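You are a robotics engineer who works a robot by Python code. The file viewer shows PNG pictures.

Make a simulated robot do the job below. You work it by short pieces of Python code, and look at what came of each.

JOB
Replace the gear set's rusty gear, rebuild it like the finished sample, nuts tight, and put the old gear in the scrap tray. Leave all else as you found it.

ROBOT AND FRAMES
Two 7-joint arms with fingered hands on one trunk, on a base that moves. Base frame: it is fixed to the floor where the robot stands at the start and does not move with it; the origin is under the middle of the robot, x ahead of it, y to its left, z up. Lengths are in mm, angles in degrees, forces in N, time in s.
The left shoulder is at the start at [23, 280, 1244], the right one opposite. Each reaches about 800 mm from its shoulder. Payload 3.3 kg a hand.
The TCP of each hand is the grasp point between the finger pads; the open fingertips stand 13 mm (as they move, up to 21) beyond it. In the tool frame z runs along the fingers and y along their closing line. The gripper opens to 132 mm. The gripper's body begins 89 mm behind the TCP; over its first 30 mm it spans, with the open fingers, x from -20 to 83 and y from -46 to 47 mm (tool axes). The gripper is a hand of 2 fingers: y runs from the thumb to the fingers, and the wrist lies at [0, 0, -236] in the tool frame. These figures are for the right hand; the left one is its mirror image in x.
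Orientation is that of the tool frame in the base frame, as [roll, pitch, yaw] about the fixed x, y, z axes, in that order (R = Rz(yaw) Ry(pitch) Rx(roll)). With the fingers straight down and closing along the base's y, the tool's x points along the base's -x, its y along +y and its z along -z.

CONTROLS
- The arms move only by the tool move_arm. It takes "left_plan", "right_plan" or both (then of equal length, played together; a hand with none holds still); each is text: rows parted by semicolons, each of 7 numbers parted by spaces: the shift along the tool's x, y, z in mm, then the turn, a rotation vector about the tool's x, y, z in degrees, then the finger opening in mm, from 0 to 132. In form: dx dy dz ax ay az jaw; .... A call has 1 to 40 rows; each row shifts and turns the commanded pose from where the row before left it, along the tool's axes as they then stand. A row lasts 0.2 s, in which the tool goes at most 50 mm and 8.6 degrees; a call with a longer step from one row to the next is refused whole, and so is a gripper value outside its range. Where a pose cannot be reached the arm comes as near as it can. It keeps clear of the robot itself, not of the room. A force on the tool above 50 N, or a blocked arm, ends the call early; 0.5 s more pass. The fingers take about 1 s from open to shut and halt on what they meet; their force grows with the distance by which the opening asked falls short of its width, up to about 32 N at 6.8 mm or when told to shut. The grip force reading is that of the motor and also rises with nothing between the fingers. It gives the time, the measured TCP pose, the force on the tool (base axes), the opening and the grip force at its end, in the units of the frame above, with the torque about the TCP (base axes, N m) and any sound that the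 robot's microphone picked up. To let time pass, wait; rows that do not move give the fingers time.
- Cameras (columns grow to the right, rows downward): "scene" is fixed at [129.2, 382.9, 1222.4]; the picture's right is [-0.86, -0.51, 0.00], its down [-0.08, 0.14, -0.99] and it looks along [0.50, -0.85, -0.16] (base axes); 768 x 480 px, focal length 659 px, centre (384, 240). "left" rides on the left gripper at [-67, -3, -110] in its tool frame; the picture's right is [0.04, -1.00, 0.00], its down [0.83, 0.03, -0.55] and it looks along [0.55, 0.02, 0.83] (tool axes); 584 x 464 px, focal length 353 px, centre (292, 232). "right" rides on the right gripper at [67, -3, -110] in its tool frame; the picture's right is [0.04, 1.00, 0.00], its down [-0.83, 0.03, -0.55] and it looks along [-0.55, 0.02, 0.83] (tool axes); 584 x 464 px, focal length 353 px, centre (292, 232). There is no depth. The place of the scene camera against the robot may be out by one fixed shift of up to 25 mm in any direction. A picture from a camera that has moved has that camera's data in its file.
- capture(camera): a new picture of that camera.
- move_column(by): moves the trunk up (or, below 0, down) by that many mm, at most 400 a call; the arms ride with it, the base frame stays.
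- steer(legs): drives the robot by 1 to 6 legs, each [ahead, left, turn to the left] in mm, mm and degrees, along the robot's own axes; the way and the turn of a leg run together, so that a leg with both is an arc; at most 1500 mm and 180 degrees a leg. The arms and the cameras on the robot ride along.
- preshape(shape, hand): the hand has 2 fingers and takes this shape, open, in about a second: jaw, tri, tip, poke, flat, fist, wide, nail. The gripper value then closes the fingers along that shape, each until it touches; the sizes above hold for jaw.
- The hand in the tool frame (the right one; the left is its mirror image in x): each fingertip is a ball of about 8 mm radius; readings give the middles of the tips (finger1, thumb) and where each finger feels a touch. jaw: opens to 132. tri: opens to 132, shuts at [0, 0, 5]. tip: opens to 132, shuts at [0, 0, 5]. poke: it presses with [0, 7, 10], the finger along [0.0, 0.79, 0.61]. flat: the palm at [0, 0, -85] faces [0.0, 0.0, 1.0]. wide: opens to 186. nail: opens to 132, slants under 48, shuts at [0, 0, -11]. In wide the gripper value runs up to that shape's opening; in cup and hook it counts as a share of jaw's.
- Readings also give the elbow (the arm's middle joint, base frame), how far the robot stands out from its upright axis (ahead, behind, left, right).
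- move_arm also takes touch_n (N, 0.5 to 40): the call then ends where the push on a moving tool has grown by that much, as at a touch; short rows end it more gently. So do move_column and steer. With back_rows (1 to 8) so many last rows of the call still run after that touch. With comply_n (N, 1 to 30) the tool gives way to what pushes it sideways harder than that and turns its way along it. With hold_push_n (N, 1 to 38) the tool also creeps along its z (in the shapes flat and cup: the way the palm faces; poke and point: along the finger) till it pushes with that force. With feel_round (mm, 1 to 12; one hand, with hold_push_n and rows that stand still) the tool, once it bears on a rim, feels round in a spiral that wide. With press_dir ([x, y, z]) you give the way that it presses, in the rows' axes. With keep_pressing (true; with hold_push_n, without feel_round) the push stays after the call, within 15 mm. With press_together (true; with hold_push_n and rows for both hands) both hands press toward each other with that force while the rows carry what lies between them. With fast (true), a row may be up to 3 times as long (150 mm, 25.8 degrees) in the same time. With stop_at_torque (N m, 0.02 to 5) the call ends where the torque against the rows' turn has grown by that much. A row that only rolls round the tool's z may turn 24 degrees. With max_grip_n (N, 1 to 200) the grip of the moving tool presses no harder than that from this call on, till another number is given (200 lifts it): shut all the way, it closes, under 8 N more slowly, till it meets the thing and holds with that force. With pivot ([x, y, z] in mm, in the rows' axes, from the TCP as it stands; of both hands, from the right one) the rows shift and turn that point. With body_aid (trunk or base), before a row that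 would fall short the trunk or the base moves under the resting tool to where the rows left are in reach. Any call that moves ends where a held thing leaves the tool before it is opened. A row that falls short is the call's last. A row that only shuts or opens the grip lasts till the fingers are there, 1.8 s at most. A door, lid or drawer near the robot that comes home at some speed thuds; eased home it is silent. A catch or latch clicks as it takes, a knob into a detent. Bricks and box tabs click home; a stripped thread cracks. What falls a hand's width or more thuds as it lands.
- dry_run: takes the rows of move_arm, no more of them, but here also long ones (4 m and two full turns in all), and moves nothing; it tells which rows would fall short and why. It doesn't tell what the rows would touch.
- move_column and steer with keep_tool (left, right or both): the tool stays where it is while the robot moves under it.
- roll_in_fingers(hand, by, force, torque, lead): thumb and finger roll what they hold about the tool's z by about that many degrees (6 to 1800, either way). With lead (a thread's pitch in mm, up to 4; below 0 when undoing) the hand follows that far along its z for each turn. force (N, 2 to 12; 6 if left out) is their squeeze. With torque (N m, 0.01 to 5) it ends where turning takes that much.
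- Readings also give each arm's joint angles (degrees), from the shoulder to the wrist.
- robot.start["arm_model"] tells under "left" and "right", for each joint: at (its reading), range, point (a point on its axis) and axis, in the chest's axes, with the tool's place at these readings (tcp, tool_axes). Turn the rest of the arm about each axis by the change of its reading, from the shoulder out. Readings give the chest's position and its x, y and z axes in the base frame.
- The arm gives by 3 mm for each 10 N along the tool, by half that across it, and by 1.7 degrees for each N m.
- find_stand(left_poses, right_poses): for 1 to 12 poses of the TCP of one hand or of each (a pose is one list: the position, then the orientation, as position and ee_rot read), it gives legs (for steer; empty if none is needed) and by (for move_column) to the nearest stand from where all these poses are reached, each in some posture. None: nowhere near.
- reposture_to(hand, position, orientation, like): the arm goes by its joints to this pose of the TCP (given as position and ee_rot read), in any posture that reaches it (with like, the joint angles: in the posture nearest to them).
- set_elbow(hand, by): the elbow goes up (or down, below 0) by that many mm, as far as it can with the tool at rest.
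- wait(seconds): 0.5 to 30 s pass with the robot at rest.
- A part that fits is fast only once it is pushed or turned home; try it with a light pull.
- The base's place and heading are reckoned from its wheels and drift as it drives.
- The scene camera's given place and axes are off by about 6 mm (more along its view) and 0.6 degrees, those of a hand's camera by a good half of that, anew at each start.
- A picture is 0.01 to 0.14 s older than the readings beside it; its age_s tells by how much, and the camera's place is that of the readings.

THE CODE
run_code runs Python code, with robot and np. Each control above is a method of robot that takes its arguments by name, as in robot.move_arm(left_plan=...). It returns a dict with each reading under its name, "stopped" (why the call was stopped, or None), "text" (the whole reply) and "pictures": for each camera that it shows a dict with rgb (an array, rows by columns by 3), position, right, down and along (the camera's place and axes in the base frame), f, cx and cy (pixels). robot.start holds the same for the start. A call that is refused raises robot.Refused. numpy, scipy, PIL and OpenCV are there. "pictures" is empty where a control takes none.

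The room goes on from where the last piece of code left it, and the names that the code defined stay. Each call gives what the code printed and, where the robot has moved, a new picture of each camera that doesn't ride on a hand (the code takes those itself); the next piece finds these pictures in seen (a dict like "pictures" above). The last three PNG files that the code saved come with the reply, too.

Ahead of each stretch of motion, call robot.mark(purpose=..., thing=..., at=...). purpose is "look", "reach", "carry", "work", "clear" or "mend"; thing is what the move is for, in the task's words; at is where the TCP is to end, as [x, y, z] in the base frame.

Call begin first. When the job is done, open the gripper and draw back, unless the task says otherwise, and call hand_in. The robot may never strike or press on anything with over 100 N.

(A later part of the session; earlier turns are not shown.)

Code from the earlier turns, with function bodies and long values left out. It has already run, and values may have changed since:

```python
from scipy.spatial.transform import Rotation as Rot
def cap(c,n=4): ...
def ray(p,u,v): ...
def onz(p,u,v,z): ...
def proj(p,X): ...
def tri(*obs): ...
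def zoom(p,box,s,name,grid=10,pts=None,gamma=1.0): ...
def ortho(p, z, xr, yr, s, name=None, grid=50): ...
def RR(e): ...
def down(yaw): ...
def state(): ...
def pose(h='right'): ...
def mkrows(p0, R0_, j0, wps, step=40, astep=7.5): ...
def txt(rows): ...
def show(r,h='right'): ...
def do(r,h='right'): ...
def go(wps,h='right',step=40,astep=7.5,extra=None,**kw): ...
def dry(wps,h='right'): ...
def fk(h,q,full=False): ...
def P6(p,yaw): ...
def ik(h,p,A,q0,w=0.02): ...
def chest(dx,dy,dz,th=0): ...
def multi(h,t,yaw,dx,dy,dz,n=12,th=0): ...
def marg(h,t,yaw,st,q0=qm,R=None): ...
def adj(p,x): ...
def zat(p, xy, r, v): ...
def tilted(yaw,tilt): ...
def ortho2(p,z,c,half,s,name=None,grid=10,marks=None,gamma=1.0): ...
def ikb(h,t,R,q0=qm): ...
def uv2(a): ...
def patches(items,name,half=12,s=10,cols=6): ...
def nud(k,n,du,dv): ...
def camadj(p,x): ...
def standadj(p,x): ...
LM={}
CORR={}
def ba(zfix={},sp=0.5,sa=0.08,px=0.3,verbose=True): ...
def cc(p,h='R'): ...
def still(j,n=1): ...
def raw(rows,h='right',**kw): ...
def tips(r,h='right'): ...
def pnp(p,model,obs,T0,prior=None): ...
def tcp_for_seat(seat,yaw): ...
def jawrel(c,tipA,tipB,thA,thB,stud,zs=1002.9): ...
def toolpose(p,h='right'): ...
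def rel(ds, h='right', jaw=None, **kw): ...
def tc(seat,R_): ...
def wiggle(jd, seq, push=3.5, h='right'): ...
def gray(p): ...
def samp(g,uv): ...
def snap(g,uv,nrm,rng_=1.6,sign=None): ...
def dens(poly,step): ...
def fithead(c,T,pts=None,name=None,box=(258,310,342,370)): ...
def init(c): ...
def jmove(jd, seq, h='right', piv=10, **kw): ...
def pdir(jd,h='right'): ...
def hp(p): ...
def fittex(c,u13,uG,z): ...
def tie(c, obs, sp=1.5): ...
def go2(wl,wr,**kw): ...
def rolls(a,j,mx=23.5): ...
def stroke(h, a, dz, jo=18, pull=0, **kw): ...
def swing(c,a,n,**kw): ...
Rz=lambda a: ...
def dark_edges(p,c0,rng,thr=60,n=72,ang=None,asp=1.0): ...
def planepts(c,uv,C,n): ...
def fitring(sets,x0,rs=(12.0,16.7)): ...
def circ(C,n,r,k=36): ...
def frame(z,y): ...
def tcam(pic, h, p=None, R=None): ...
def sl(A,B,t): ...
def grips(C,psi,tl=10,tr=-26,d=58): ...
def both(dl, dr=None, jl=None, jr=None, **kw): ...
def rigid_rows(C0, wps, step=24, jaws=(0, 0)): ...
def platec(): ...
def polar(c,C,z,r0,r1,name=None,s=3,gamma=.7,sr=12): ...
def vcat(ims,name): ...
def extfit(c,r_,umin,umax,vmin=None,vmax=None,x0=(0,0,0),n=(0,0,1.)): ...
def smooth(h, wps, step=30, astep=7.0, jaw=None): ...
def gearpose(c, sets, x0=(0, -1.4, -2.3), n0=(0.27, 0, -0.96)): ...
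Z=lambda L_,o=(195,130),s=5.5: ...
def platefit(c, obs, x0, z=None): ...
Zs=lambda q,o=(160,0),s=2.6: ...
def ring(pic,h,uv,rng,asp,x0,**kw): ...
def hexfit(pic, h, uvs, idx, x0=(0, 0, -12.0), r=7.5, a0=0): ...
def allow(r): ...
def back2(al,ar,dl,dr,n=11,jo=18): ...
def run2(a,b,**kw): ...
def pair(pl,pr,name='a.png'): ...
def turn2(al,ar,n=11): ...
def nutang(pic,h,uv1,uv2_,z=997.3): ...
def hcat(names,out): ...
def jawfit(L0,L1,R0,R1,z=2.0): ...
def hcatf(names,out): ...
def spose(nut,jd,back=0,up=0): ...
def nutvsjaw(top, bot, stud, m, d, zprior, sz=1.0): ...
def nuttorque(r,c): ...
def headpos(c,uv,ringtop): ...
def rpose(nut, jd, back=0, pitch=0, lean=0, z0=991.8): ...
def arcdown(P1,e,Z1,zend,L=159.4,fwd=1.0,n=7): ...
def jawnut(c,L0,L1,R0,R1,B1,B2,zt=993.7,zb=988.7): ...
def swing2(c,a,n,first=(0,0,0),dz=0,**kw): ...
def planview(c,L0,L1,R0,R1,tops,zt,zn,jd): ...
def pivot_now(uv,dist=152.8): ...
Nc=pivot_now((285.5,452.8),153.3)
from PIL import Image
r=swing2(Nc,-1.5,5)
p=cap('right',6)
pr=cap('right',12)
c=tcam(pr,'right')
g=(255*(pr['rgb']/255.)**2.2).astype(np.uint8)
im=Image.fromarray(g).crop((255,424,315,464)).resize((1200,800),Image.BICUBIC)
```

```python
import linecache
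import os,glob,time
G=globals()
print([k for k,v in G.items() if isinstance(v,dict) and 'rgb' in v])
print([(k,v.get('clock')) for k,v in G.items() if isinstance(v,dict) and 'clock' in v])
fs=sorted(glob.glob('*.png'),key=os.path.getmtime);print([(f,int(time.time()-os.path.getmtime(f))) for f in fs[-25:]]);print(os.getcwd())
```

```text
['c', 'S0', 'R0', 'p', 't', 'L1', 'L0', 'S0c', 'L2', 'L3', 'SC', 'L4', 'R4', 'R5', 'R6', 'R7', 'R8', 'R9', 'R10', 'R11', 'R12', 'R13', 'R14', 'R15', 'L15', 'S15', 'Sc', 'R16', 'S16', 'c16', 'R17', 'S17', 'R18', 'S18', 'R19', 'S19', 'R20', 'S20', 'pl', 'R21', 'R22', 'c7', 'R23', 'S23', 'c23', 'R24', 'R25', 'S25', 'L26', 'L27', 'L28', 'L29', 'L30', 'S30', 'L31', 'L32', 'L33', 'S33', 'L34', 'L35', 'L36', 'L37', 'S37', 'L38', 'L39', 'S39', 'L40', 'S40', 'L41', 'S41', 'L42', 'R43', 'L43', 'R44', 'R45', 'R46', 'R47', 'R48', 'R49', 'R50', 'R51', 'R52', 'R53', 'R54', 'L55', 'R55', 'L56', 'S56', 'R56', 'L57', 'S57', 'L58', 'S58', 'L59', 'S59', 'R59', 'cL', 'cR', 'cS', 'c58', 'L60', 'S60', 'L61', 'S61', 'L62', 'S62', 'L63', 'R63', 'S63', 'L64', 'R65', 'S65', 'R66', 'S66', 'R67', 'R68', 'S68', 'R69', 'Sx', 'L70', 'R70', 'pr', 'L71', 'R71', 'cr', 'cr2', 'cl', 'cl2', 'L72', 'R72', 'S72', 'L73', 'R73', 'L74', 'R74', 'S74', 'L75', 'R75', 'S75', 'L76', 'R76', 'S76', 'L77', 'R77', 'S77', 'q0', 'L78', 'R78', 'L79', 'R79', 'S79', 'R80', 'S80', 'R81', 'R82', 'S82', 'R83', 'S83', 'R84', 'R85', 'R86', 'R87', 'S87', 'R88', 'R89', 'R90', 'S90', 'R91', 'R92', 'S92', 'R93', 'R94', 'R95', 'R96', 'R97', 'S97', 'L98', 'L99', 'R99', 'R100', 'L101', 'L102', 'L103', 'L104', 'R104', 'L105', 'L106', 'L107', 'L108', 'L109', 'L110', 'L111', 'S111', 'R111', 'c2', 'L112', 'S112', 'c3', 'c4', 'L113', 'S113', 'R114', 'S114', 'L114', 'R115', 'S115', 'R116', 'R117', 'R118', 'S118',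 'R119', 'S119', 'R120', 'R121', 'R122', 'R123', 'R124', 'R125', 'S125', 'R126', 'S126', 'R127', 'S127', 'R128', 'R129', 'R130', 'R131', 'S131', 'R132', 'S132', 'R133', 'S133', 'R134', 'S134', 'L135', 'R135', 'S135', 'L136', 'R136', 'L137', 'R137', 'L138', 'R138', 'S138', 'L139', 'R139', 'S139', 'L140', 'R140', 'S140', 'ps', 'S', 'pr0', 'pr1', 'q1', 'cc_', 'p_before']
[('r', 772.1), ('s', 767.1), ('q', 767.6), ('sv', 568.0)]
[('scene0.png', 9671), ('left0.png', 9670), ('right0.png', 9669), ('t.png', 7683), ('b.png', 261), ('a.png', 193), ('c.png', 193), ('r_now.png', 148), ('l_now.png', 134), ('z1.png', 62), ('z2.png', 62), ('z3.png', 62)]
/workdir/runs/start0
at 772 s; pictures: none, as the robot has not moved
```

```python
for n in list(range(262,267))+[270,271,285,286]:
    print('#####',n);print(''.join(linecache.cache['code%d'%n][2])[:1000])
ortho2(c,999.0,(568.3,-372.4),18,24,'z2.png',grid=5,gamma=1.3)
```

```text
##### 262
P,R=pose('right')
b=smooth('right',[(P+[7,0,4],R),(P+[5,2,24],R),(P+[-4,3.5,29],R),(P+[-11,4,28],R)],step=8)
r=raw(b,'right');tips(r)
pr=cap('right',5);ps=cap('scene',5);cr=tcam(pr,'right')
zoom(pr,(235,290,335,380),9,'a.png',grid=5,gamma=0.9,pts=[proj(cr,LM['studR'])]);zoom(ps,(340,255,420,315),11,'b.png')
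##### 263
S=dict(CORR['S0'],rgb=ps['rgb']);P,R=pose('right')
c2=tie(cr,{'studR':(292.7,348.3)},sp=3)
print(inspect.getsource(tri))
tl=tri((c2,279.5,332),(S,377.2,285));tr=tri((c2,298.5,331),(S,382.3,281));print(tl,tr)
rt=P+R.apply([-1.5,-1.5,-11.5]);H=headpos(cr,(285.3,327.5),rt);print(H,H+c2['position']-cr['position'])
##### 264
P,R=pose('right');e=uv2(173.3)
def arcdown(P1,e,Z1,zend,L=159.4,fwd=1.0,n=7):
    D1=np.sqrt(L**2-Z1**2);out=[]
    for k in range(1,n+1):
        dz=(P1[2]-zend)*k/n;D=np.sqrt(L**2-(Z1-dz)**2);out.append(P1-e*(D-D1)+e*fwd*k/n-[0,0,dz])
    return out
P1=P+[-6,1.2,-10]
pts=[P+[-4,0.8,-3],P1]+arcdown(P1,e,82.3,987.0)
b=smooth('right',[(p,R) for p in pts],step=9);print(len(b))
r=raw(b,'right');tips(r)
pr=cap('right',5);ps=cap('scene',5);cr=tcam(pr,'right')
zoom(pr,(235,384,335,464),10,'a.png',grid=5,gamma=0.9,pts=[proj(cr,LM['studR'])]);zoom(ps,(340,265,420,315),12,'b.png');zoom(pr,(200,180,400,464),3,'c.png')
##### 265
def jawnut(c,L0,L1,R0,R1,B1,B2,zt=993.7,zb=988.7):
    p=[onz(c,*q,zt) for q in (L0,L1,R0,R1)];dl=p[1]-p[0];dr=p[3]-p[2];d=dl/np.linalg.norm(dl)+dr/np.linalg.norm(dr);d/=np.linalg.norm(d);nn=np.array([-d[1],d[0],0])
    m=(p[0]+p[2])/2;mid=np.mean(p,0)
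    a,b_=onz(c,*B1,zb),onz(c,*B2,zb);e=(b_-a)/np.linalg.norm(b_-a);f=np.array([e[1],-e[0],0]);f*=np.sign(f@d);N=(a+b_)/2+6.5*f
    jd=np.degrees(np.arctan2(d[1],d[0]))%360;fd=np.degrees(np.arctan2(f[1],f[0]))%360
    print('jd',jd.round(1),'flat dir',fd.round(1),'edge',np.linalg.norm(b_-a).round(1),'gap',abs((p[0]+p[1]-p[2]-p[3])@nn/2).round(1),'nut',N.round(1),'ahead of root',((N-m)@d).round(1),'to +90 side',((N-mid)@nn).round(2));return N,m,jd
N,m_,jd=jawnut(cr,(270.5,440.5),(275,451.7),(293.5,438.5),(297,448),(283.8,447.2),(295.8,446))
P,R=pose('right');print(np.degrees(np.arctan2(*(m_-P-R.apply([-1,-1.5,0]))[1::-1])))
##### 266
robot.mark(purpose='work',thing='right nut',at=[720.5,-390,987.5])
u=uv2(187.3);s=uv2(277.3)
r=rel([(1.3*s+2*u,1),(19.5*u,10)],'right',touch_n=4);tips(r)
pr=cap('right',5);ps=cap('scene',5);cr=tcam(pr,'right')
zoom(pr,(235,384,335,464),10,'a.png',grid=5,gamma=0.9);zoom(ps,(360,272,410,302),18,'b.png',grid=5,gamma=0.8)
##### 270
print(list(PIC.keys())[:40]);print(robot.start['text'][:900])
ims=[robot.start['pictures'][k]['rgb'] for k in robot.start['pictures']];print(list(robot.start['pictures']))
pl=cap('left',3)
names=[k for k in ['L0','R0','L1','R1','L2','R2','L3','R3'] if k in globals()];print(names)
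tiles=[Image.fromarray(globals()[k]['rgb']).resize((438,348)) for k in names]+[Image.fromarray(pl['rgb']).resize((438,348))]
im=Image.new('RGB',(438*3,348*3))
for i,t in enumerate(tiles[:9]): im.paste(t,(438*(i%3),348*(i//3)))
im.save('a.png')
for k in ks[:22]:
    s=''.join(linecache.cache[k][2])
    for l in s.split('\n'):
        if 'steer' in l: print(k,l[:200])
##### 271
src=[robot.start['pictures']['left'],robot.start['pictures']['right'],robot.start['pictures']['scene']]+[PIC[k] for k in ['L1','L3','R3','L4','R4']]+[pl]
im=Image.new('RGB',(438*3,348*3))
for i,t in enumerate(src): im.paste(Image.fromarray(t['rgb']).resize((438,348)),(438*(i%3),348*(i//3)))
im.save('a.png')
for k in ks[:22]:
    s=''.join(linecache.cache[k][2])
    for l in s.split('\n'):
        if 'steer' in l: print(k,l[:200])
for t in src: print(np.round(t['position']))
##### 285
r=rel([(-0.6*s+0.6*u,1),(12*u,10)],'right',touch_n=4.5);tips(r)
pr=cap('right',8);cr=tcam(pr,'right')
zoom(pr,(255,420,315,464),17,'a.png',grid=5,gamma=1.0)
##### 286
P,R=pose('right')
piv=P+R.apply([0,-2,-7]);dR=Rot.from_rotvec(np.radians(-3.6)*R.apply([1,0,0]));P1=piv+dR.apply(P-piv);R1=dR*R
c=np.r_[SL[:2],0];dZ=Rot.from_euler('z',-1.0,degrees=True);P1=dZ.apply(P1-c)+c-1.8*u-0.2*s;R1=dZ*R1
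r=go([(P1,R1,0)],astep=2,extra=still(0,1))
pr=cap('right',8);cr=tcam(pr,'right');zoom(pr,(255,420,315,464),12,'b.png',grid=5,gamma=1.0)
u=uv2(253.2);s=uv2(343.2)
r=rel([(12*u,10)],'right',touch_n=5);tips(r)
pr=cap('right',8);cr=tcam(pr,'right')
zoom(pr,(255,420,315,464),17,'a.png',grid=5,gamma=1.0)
at 772 s; pictures: z2.png
```

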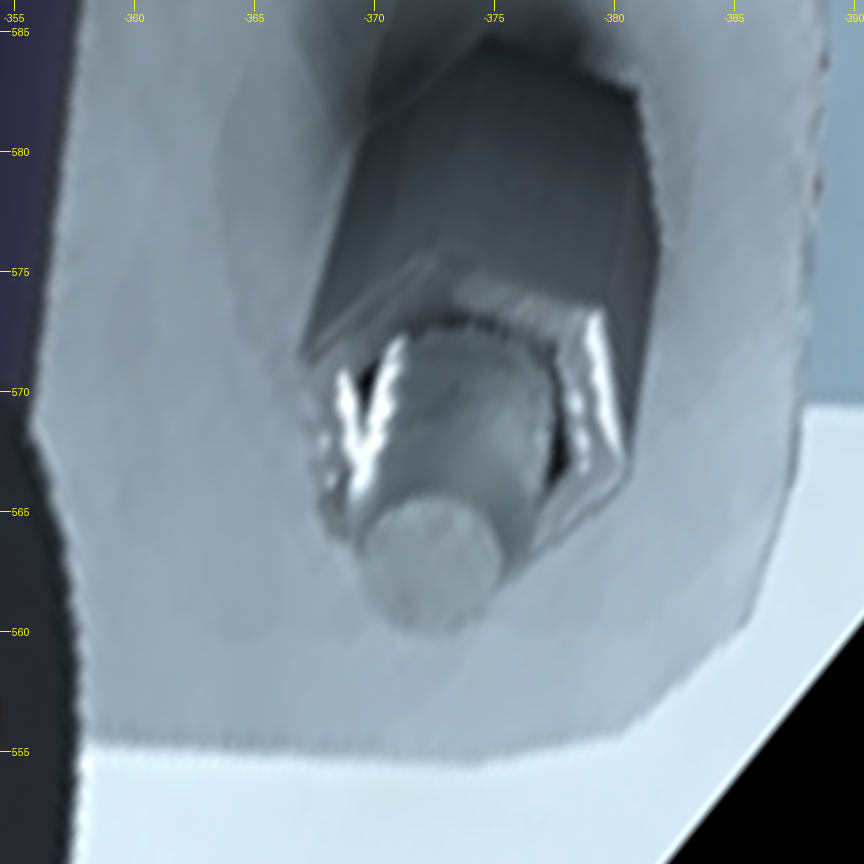

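View /workdir/runs/start0/a.png

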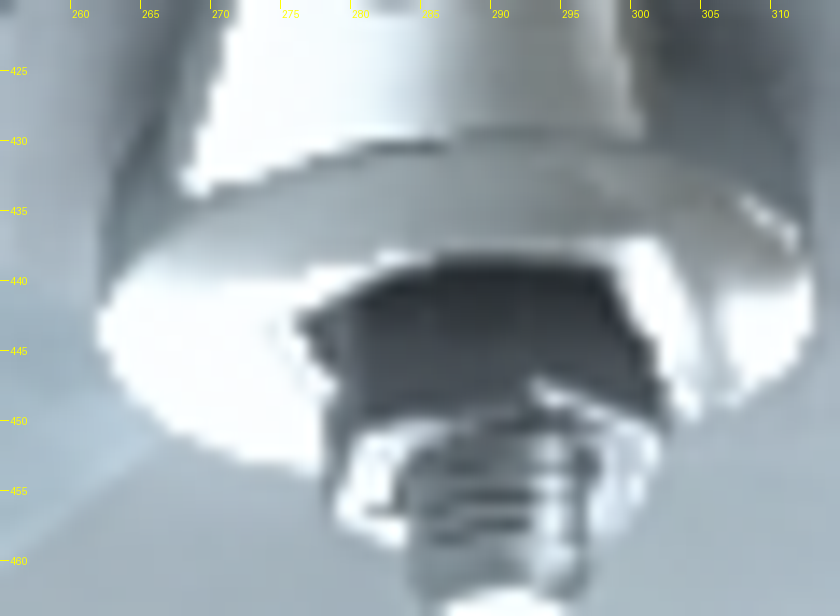

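View /workdir/runs/start0/b.png

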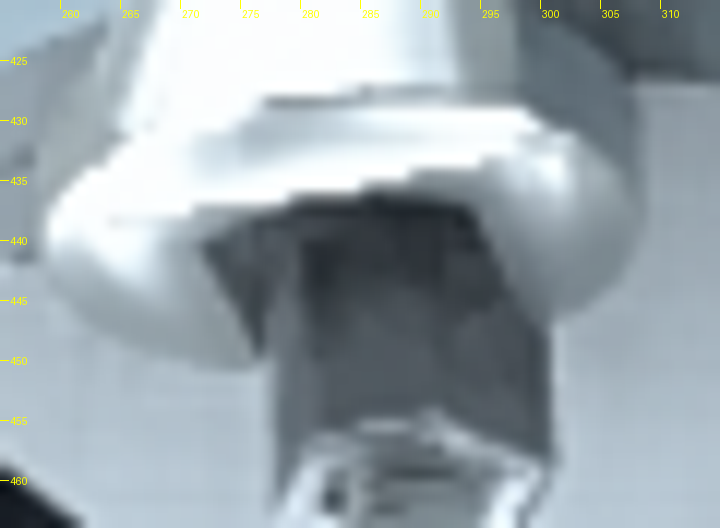

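```python
robot.mark(purpose='work',thing='left nut (spanner)',at=[633.5,-340,986])
P,R=pose('right');e=(Nc-P)[:2];print(np.linalg.norm(e));e=np.r_[e/np.linalg.norm(e),0]
r=swing2(Nc,-1.6,2,first=0.7*e+[0,0,1.0],touch_n=3.0)
nuttorque(r,Nc)
q=robot.wait(seconds=0.5);do(q);nuttorque(q,Nc);print(q['right_mean force'])
pr=cap('right',8)
im=Image.fromarray(pr['rgb']).crop((235,384,345,464)).resize((1100,800),Image.BICUBIC);im.save('z1.png')
```

```text
153.6176229969544
t 773.3 stop: stopped in row 2 (right hand): the force on the tool changed by as much as was asked; the commanded pose now lies on the row's line, as far along as the tool got | p [635.1, -340.3, 987.6] rot [176.5, -0.2, -67.9] F [4.2, 3.4, -0.5] T [-0.05, 0.02, 0.05] open 11.2 grip 32.2 q [108.5, 50.5, -122.3, 112.7, -71.5, 5.8, -46.3]
    right joints allow a turn about the tool's z of: [220.0, -130.0] / stops so far: 1 / stopped in row 2 (right hand): the force on the tool changed by as much as was asked; the commanded pose now lies on the row's line, as far along as the tool got
torque about stud 0.84 radial -1.6 yaw 112.1
t 773.8 stop: None | p [635.1, -340.3, 987.6] rot [176.5, -0.2, -67.9] F [4.6, 2.9, 0.0] T [0.01, 0.03, 0.03] open 11.2 grip 31.8 q [108.5, 50.5, -122.3, 112.7, -71.5, 5.8, -46.2]
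    stops so far: 1
torque about stud 0.85 radial -1.0 yaw 112.1
[3.81, 2.34, -0.67]
at 774 s; pictures: scene, z1.png
```

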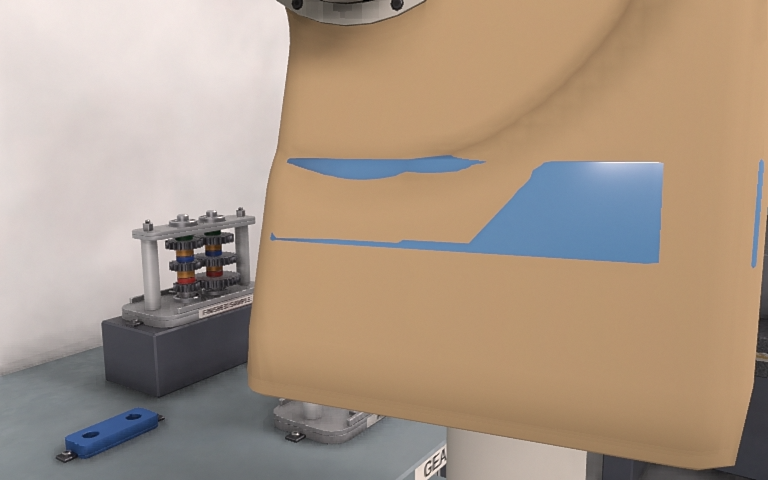

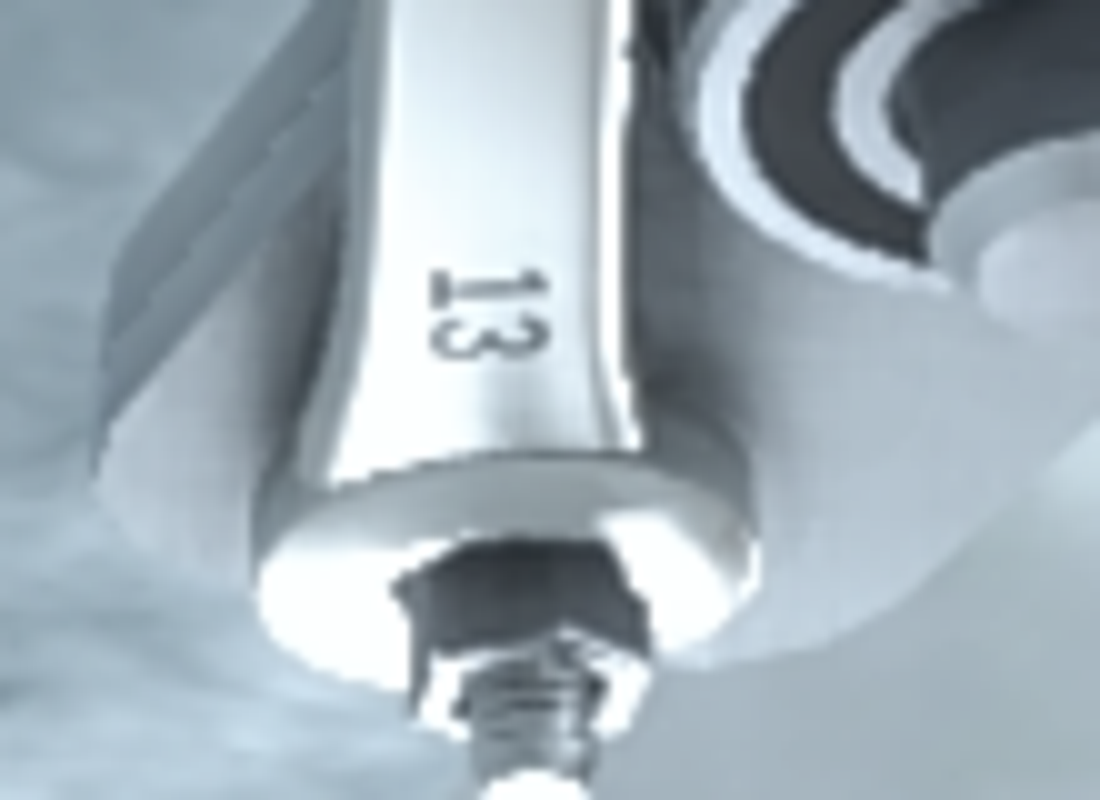

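```python
keys=sorted([k for k in linecache.cache if k.startswith('code')],key=lambda k:int(k[4:]))
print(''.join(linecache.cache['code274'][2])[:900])
robot.mark(purpose='clear',thing='left nut',at=[655,-350,987])
P,R=pose('right');c=np.r_[Nc[:2],0];dR=Rot.from_euler('z',3.0,degrees=True);P1=dR.apply(P-c)+c;R1=dR*R
u=uv2(130)
r=go([(P1,R1,0),(P1-7*u,R1,0,4),(P1-17*u,R1,0,5)],astep=1.6,touch_n=16);tips(r);nuttorque(r,Nc)
pr=cap('right',8);cr=tcam(pr,'right');zoom(pr,(235,384,335,464),9,'a.png',grid=5,gamma=0.9);Image.fromarray(pr['rgb']).resize((1168,928)).save('c.png')
```

```text
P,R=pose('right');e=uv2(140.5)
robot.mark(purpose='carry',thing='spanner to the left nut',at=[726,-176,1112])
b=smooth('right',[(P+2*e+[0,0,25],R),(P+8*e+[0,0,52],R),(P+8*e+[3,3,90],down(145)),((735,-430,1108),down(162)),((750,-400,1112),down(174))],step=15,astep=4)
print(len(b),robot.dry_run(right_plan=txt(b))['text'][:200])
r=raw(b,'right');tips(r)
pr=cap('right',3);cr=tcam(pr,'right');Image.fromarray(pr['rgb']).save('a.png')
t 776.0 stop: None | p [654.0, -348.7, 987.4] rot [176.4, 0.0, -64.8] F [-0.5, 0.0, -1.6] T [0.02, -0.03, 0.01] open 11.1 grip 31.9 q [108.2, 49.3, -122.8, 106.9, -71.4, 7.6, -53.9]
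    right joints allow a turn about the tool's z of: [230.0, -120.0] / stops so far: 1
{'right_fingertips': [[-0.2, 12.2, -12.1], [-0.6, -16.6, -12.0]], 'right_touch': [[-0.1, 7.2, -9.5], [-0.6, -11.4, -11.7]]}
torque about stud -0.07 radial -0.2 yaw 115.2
at 776 s; pictures: scene, a.png, c.png
```

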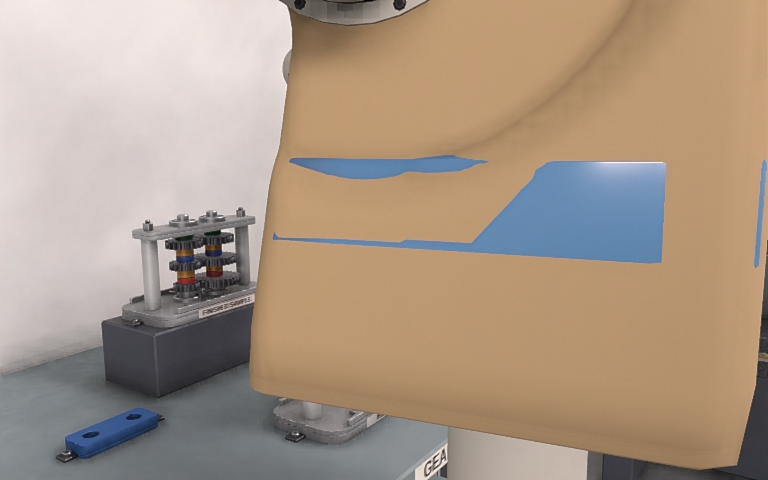

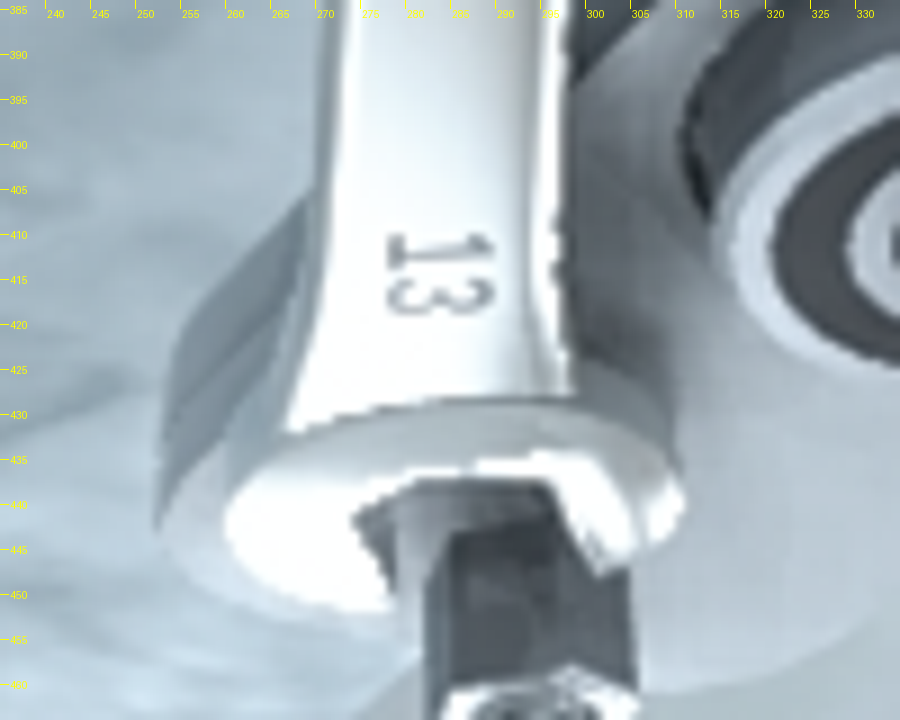

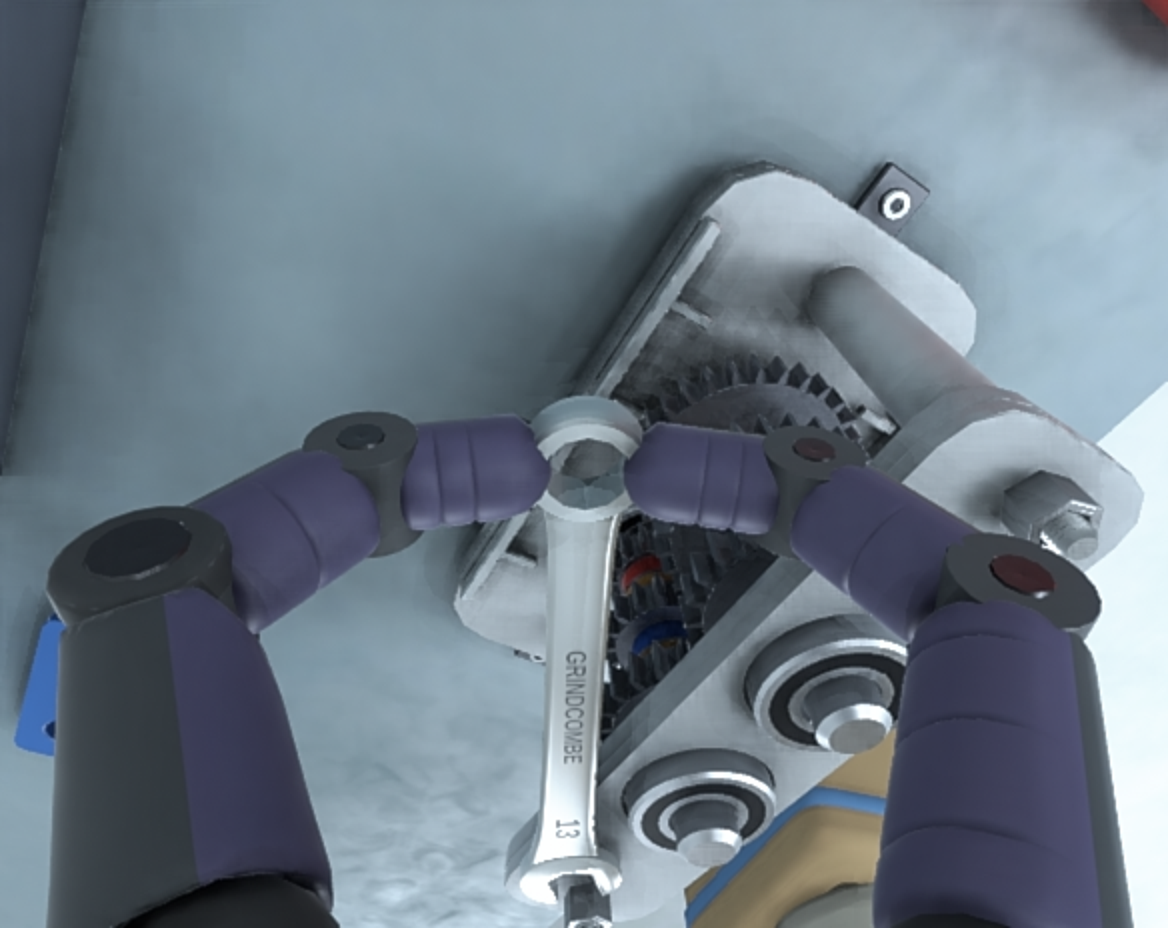

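```python
def pl_(p,R): return [float(x) for x in list(p)+list(R.as_euler('xyz',degrees=True))]
RH=np.array([866.2,-655.2]);yawH=np.degrees(np.arctan2(-623+655.2,717-866.2));print(yawH)
for lean in (0,15,30):
    Rl=down(yawH)*Rot.from_euler('y',-lean,degrees=True)
    print(lean,'tool z',Rl.apply([0,0,1]).round(2),robot.find_stand(right_poses=[pl_([866,-655,856],Rl),pl_([848,-651,935],Rl)])['text'][:300])
dry([((740,-430,1100),down(160),0),((848,-651,940),down(yawH),0),((866,-655,856),down(yawH),0)])
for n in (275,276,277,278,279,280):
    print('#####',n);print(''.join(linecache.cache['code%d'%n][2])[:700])
S0_=CORR['S0'];print(proj(S0_,[866.2,-655.2,865]),proj(S0_,[717,-623,865]))
Image.fromarray(robot.start['pictures']['scene']['rgb']).resize((1536,960)).save('a.png')
```

```text
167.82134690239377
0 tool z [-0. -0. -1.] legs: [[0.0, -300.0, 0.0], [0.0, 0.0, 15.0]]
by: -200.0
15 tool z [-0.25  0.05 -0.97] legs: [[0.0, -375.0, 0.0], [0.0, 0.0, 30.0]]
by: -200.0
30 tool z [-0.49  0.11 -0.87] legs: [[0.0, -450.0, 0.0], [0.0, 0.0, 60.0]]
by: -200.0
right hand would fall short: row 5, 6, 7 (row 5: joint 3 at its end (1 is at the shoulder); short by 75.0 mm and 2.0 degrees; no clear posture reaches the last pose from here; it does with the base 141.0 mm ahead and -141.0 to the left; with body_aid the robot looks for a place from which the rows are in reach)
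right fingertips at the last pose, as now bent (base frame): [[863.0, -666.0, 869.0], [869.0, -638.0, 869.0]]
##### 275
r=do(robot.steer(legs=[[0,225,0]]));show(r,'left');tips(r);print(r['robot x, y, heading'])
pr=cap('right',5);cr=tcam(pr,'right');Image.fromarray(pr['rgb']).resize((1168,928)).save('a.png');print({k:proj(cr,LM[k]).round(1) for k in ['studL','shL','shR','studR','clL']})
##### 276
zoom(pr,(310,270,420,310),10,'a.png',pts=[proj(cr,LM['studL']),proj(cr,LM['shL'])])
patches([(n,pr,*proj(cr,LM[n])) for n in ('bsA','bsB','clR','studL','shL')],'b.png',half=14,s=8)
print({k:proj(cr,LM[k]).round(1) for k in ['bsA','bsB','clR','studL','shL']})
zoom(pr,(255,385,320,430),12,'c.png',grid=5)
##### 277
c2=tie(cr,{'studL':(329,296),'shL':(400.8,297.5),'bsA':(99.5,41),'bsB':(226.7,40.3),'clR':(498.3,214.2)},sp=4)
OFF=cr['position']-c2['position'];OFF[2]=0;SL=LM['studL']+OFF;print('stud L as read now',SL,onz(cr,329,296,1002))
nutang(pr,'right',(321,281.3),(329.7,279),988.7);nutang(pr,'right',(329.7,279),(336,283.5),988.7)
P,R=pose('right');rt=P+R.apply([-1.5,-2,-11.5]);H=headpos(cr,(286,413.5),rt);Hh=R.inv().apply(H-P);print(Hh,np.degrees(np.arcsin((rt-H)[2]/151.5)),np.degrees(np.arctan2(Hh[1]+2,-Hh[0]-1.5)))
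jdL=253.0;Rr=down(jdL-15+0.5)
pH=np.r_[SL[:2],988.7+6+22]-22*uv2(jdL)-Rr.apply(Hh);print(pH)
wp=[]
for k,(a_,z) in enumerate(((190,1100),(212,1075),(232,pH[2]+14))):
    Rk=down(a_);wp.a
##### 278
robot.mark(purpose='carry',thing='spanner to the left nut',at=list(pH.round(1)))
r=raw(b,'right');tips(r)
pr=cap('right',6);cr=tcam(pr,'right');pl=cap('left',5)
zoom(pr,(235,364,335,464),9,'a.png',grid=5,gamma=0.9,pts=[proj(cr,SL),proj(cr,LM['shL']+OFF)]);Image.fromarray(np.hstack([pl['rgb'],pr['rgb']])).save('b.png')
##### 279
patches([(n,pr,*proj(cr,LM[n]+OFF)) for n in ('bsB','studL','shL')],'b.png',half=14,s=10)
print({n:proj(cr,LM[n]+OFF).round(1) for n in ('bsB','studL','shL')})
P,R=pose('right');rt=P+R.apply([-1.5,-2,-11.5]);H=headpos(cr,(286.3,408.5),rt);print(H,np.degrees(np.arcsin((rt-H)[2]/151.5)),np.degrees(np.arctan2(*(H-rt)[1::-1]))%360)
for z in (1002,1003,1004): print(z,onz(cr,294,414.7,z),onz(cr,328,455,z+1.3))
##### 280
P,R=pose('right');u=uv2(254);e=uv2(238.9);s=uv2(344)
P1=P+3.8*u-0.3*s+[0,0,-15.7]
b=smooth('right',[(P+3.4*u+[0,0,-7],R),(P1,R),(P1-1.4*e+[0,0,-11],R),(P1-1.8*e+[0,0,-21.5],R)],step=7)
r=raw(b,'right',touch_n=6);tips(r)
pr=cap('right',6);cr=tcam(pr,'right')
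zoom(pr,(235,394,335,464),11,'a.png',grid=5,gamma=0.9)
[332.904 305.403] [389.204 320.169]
at 776 s; pictures: scene, a.png
```

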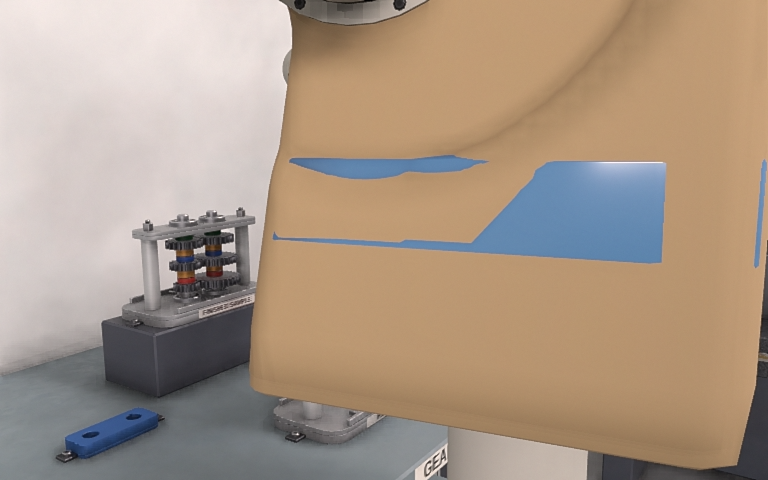

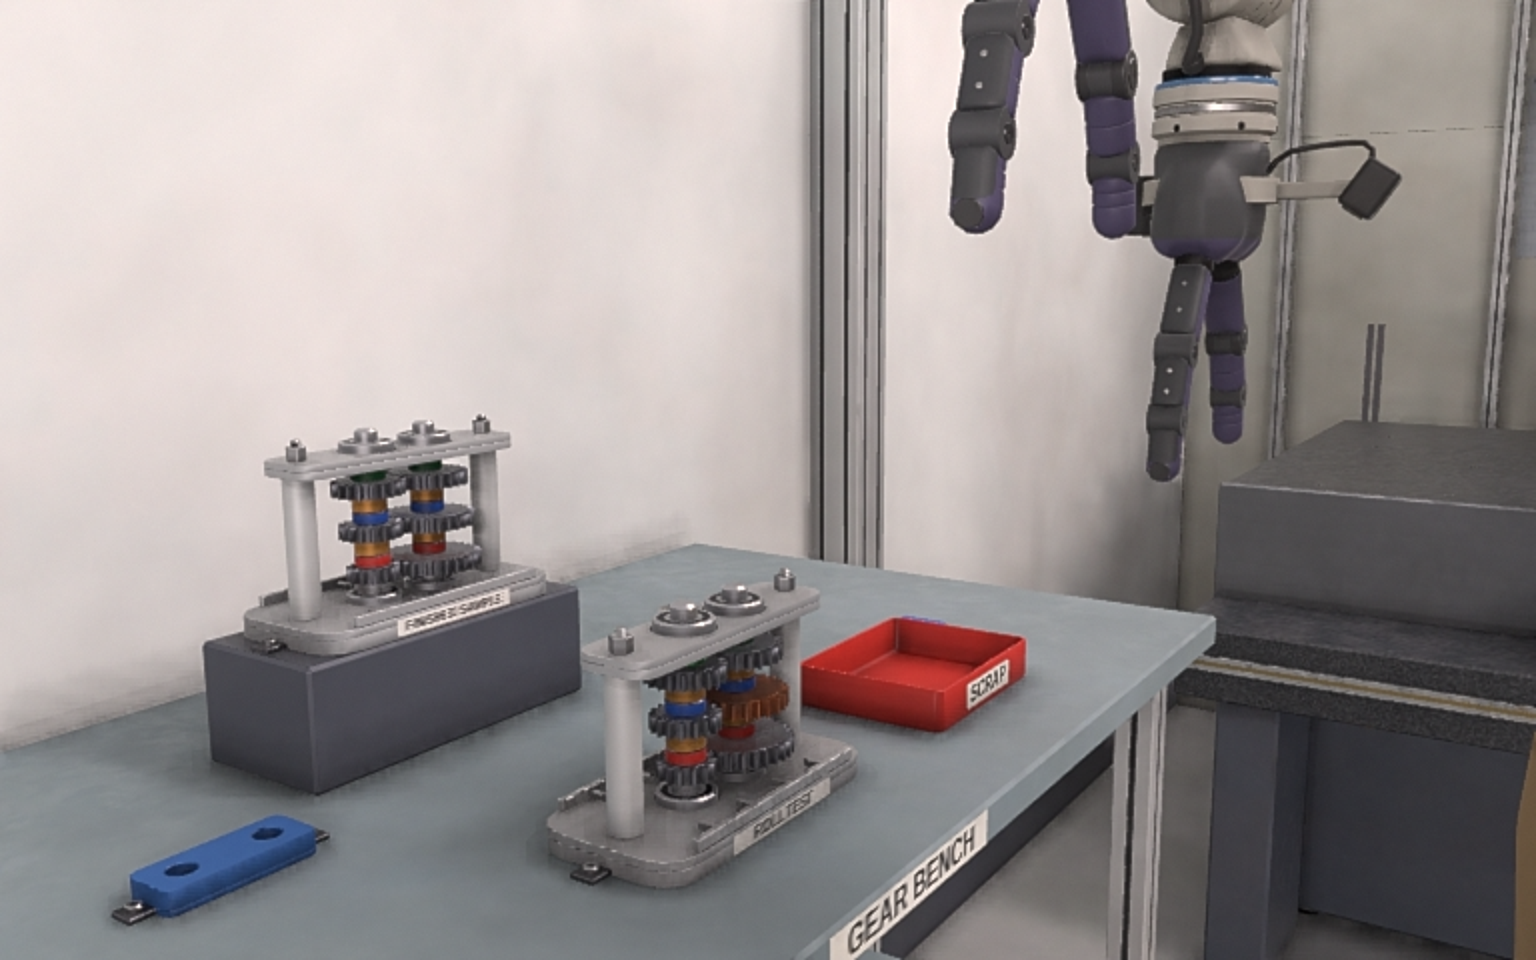

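```python
for lean in (0,10,20,30):
    Rl=down(yawH)*Rot.from_euler('y',lean,degrees=True)
    for P_ in ([866,-655,856],[848,-651,935]):
        print(lean,P_,'tool z',Rl.apply([0,0,1]).round(2),robot.find_stand(right_poses=[pl_(P_,Rl)])['text'][:300].replace('\n',' '))
# reach from the old stand, tested by shifting the target by the way of the base
sh=-225*uv2(96.3);print(sh)
for lean in (0,12,24):
    Rl=down(yawH)*Rot.from_euler('y',lean,degrees=True)
    print('lean',lean);dry([(np.array([760,-520,1080])-sh,down(160),0),(np.array([848,-651,940])-sh,down(yawH)*Rot.from_euler('y',lean/2,degrees=True),0),(np.array([866,-655,856])-sh,Rl,0)])
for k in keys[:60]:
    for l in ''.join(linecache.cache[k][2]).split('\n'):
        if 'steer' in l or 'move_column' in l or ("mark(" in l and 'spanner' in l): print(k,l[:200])
```

```text
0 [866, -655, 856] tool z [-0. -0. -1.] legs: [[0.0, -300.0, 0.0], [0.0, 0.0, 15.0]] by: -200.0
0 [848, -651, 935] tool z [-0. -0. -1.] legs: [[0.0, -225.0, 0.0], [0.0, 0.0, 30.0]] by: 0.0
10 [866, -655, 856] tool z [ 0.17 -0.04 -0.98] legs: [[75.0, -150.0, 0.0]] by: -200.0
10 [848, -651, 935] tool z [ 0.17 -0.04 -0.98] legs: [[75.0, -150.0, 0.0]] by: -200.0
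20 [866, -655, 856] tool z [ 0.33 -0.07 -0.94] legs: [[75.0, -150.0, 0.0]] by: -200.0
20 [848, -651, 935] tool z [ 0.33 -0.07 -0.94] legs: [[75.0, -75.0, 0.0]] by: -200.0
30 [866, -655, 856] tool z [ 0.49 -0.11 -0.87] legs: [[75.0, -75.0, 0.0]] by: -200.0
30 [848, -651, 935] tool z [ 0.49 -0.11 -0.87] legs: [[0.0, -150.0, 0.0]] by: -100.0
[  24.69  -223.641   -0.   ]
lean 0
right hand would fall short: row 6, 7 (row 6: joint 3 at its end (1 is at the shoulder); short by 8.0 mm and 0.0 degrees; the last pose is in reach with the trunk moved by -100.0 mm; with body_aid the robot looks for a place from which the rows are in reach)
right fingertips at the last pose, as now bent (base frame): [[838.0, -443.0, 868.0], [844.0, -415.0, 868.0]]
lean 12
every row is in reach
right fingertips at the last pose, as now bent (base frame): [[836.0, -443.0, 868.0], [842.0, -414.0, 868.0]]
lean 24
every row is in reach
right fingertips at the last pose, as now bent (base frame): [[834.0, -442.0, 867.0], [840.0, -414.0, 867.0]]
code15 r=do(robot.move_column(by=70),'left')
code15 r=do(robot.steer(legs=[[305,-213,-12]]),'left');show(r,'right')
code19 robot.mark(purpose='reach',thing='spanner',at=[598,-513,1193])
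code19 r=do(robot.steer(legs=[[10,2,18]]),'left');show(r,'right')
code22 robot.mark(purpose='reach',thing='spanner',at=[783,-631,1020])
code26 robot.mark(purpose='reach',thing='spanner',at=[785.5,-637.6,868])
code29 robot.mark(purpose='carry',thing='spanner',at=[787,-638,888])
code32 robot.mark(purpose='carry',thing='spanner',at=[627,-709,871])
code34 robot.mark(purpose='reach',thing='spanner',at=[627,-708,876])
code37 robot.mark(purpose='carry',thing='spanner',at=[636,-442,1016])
at 776 s; pictures: scene
```

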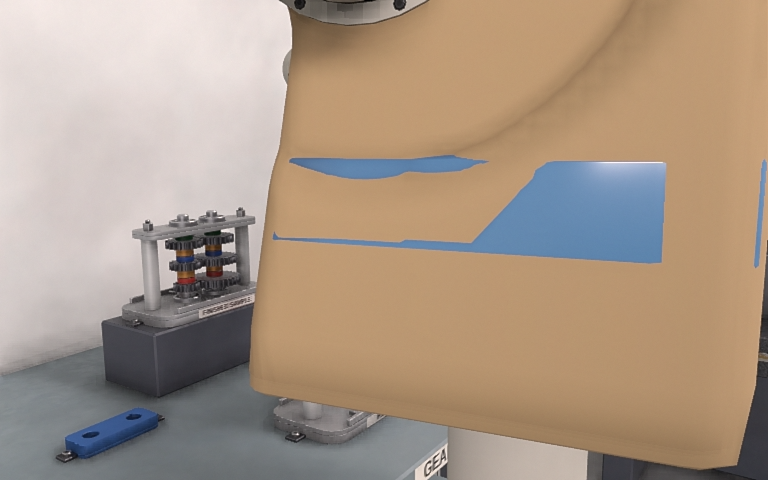

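```python
P,R=pose('right');e=uv2(115.2)
robot.mark(purpose='carry',thing='spanner back to its place',at=[762,-590,1105])
b=smooth('right',[(P+1*e+[0,0,25],R),(P+5*e+[0,0,52],R),(P+5*e+[4,0,88],down(120)),((700,-355,1103),down(138)),((737,-366,1105),down(156))],step=15,astep=4)
dr=robot.dry_run(right_plan=txt(b))['text'];print(len(b),dr[:200])
if 'every row' in dr:
    r=raw(b,'right');tips(r)
    pr=cap('right',4);cr=tcam(pr,'right');Image.fromarray(pr['rgb']).resize((1168,928)).save('a.png')
```

```text
17 every row is in reach
right fingertips at the last pose, as now bent (base frame): [[731.0, -376.0, 1117.0], [743.0, -350.0, 1117.0]]
t 779.6 stop: None | p [735.5, -363.6, 1104.8] rot [179.7, -0.3, -23.8] F [0.8, 0.1, -1.2] T [0.01, -0.06, -0.01] open 11.0 grip 31.5 q [126.7, 38.8, -133.8, 85.8, -73.2, 28.3, -109.4]
    right joints allow a turn about the tool's z of: [280.0, -60.0] / stops so far: 1
{'right_fingertips': [[-0.2, 12.2, -12.1], [-0.4, -15.8, -12.7]], 'right_touch': [[0.2, 7.6, -10.9], [-0.9, -11.7, -10.8]]}
at 780 s; pictures: scene, a.png
```

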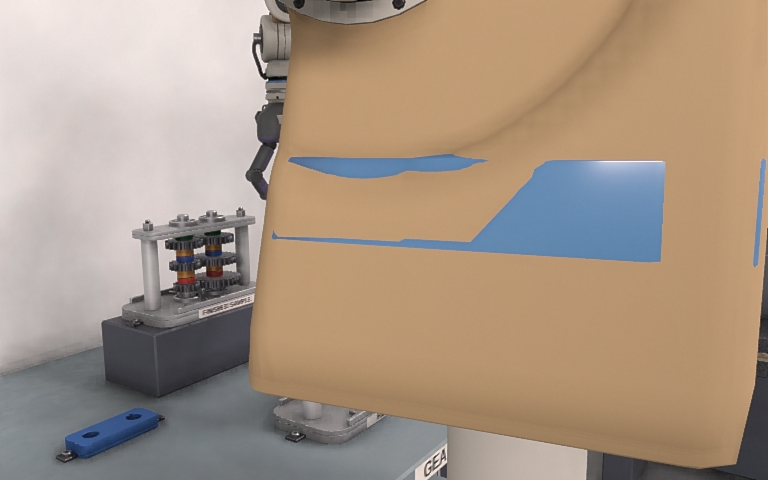

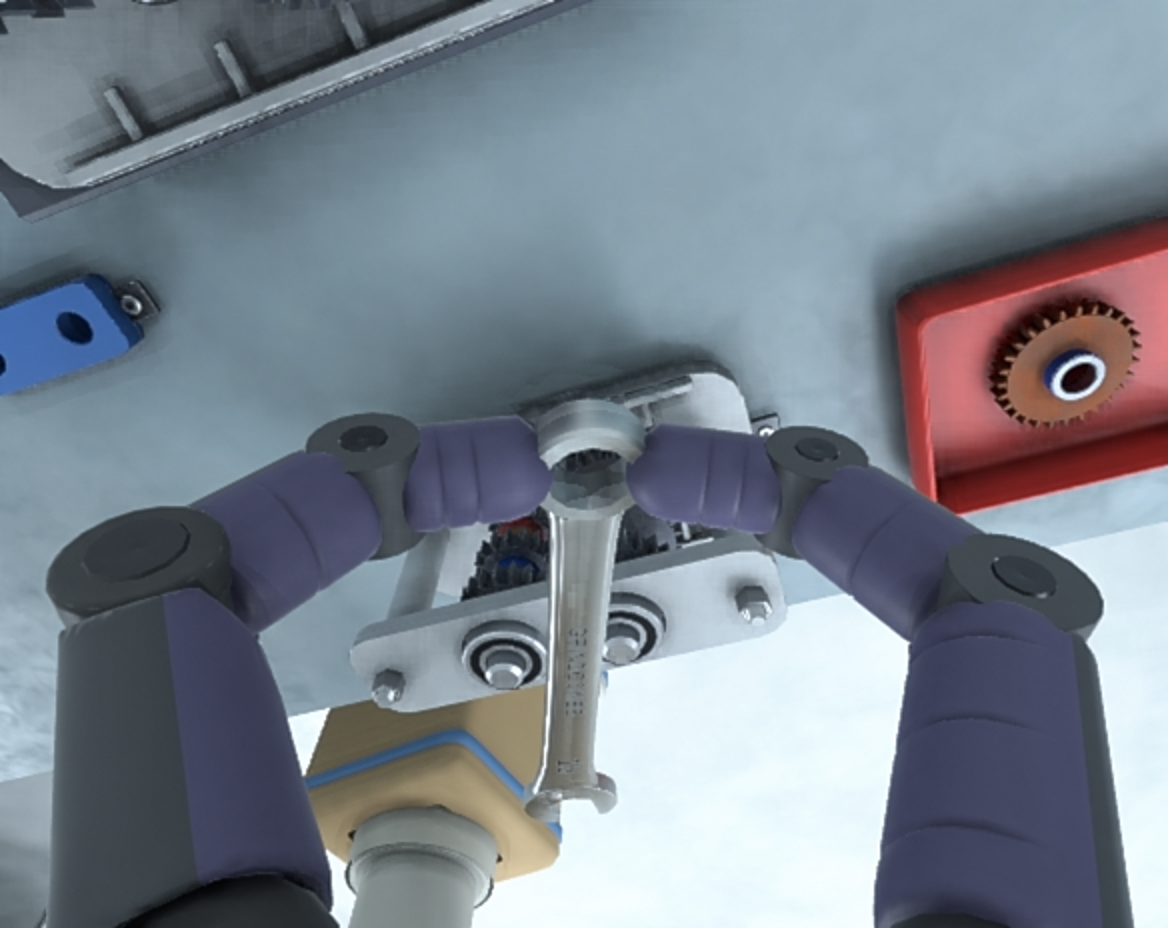

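```python
r=do(robot.steer(legs=[[0,-225,0]]));show(r,'left');tips(r);print(r['robot x, y, heading'])
pr=cap('right',5);cr=tcam(pr,'right');Image.fromarray(pr['rgb']).resize((1168,928)).save('a.png')
print({k:proj(cr,LM[k]).round(1) for k in LM})
ps=cap('scene',8);zoom(ps,(110,195,450,455),4,'b.png',grid=1000)
```

```text
t 781.8 stop: None | p [761.0, -589.4, 1103.8] rot [180.0, 0.1, -23.9] F [-0.2, 0.3, -0.7] T [0.0, -0.07, 0.01] open 11.0 grip 32.0 q [126.5, 38.7, -133.8, 85.2, -73.1, 28.7, -109.6]
    stops so far: 1
t 781.8 stop: None | p [599.6, 4.4, 1059.8] rot [-179.9, -0.1, -90.1] F [0.0, 0.0, 0.1] T [0.01, -0.03, 0.0] open 69.8 grip 0.0 q [121.7, 28.0, -120.9, 120.8, -63.0, 15.9, -7.3]
    stops so far: 1
{'right_fingertips': [[-0.2, 12.2, -12.1], [-0.1, -16.6, -12.0]], 'right_touch': [[0.6, 8.0, -11.1], [-0.9, -10.6, -10.6]]}
[289.9, -247.2, 6.3]
{'bsA': array([-134.1,  256.9]), 'bsB': array([-65.9, 234.8]), 'clL': array([ 69.7, 322.1]), 'clR': array([221.1, 284.6]), 'hA': array([-124.1,  255.5]), 'hB': array([-90.3, 244.8]), 'new': array([-269.9,  256.4]), 'ring': array([330.5, -93.6]), 'rs1': array([436.6, 171.3]), 'rs2': array([464. , 163.6]), 'sclL': array([-223.8,  173.4]), 'sclR': array([14. , 63.8]), 'shL': array([ 73.4, 400.8]), 'shR': array([116.8, 392.5]), 'sshL': array([-460.5,  237. ]), 'sshR': array([-385.4,  205. ]), 'studL': array([ 28.8, 408.8]), 'studR': array([168.5, 381.2]), 'w13': array([344.1,  79.7]), 'b1': array([417.4, 159.7]), 'b2': array([422.4, 195.2]), 'b3': array([483.8, 140.4]), 'b4': array([485. , 178.1])}
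at 782 s; pictures: scene, a.png, b.png
```

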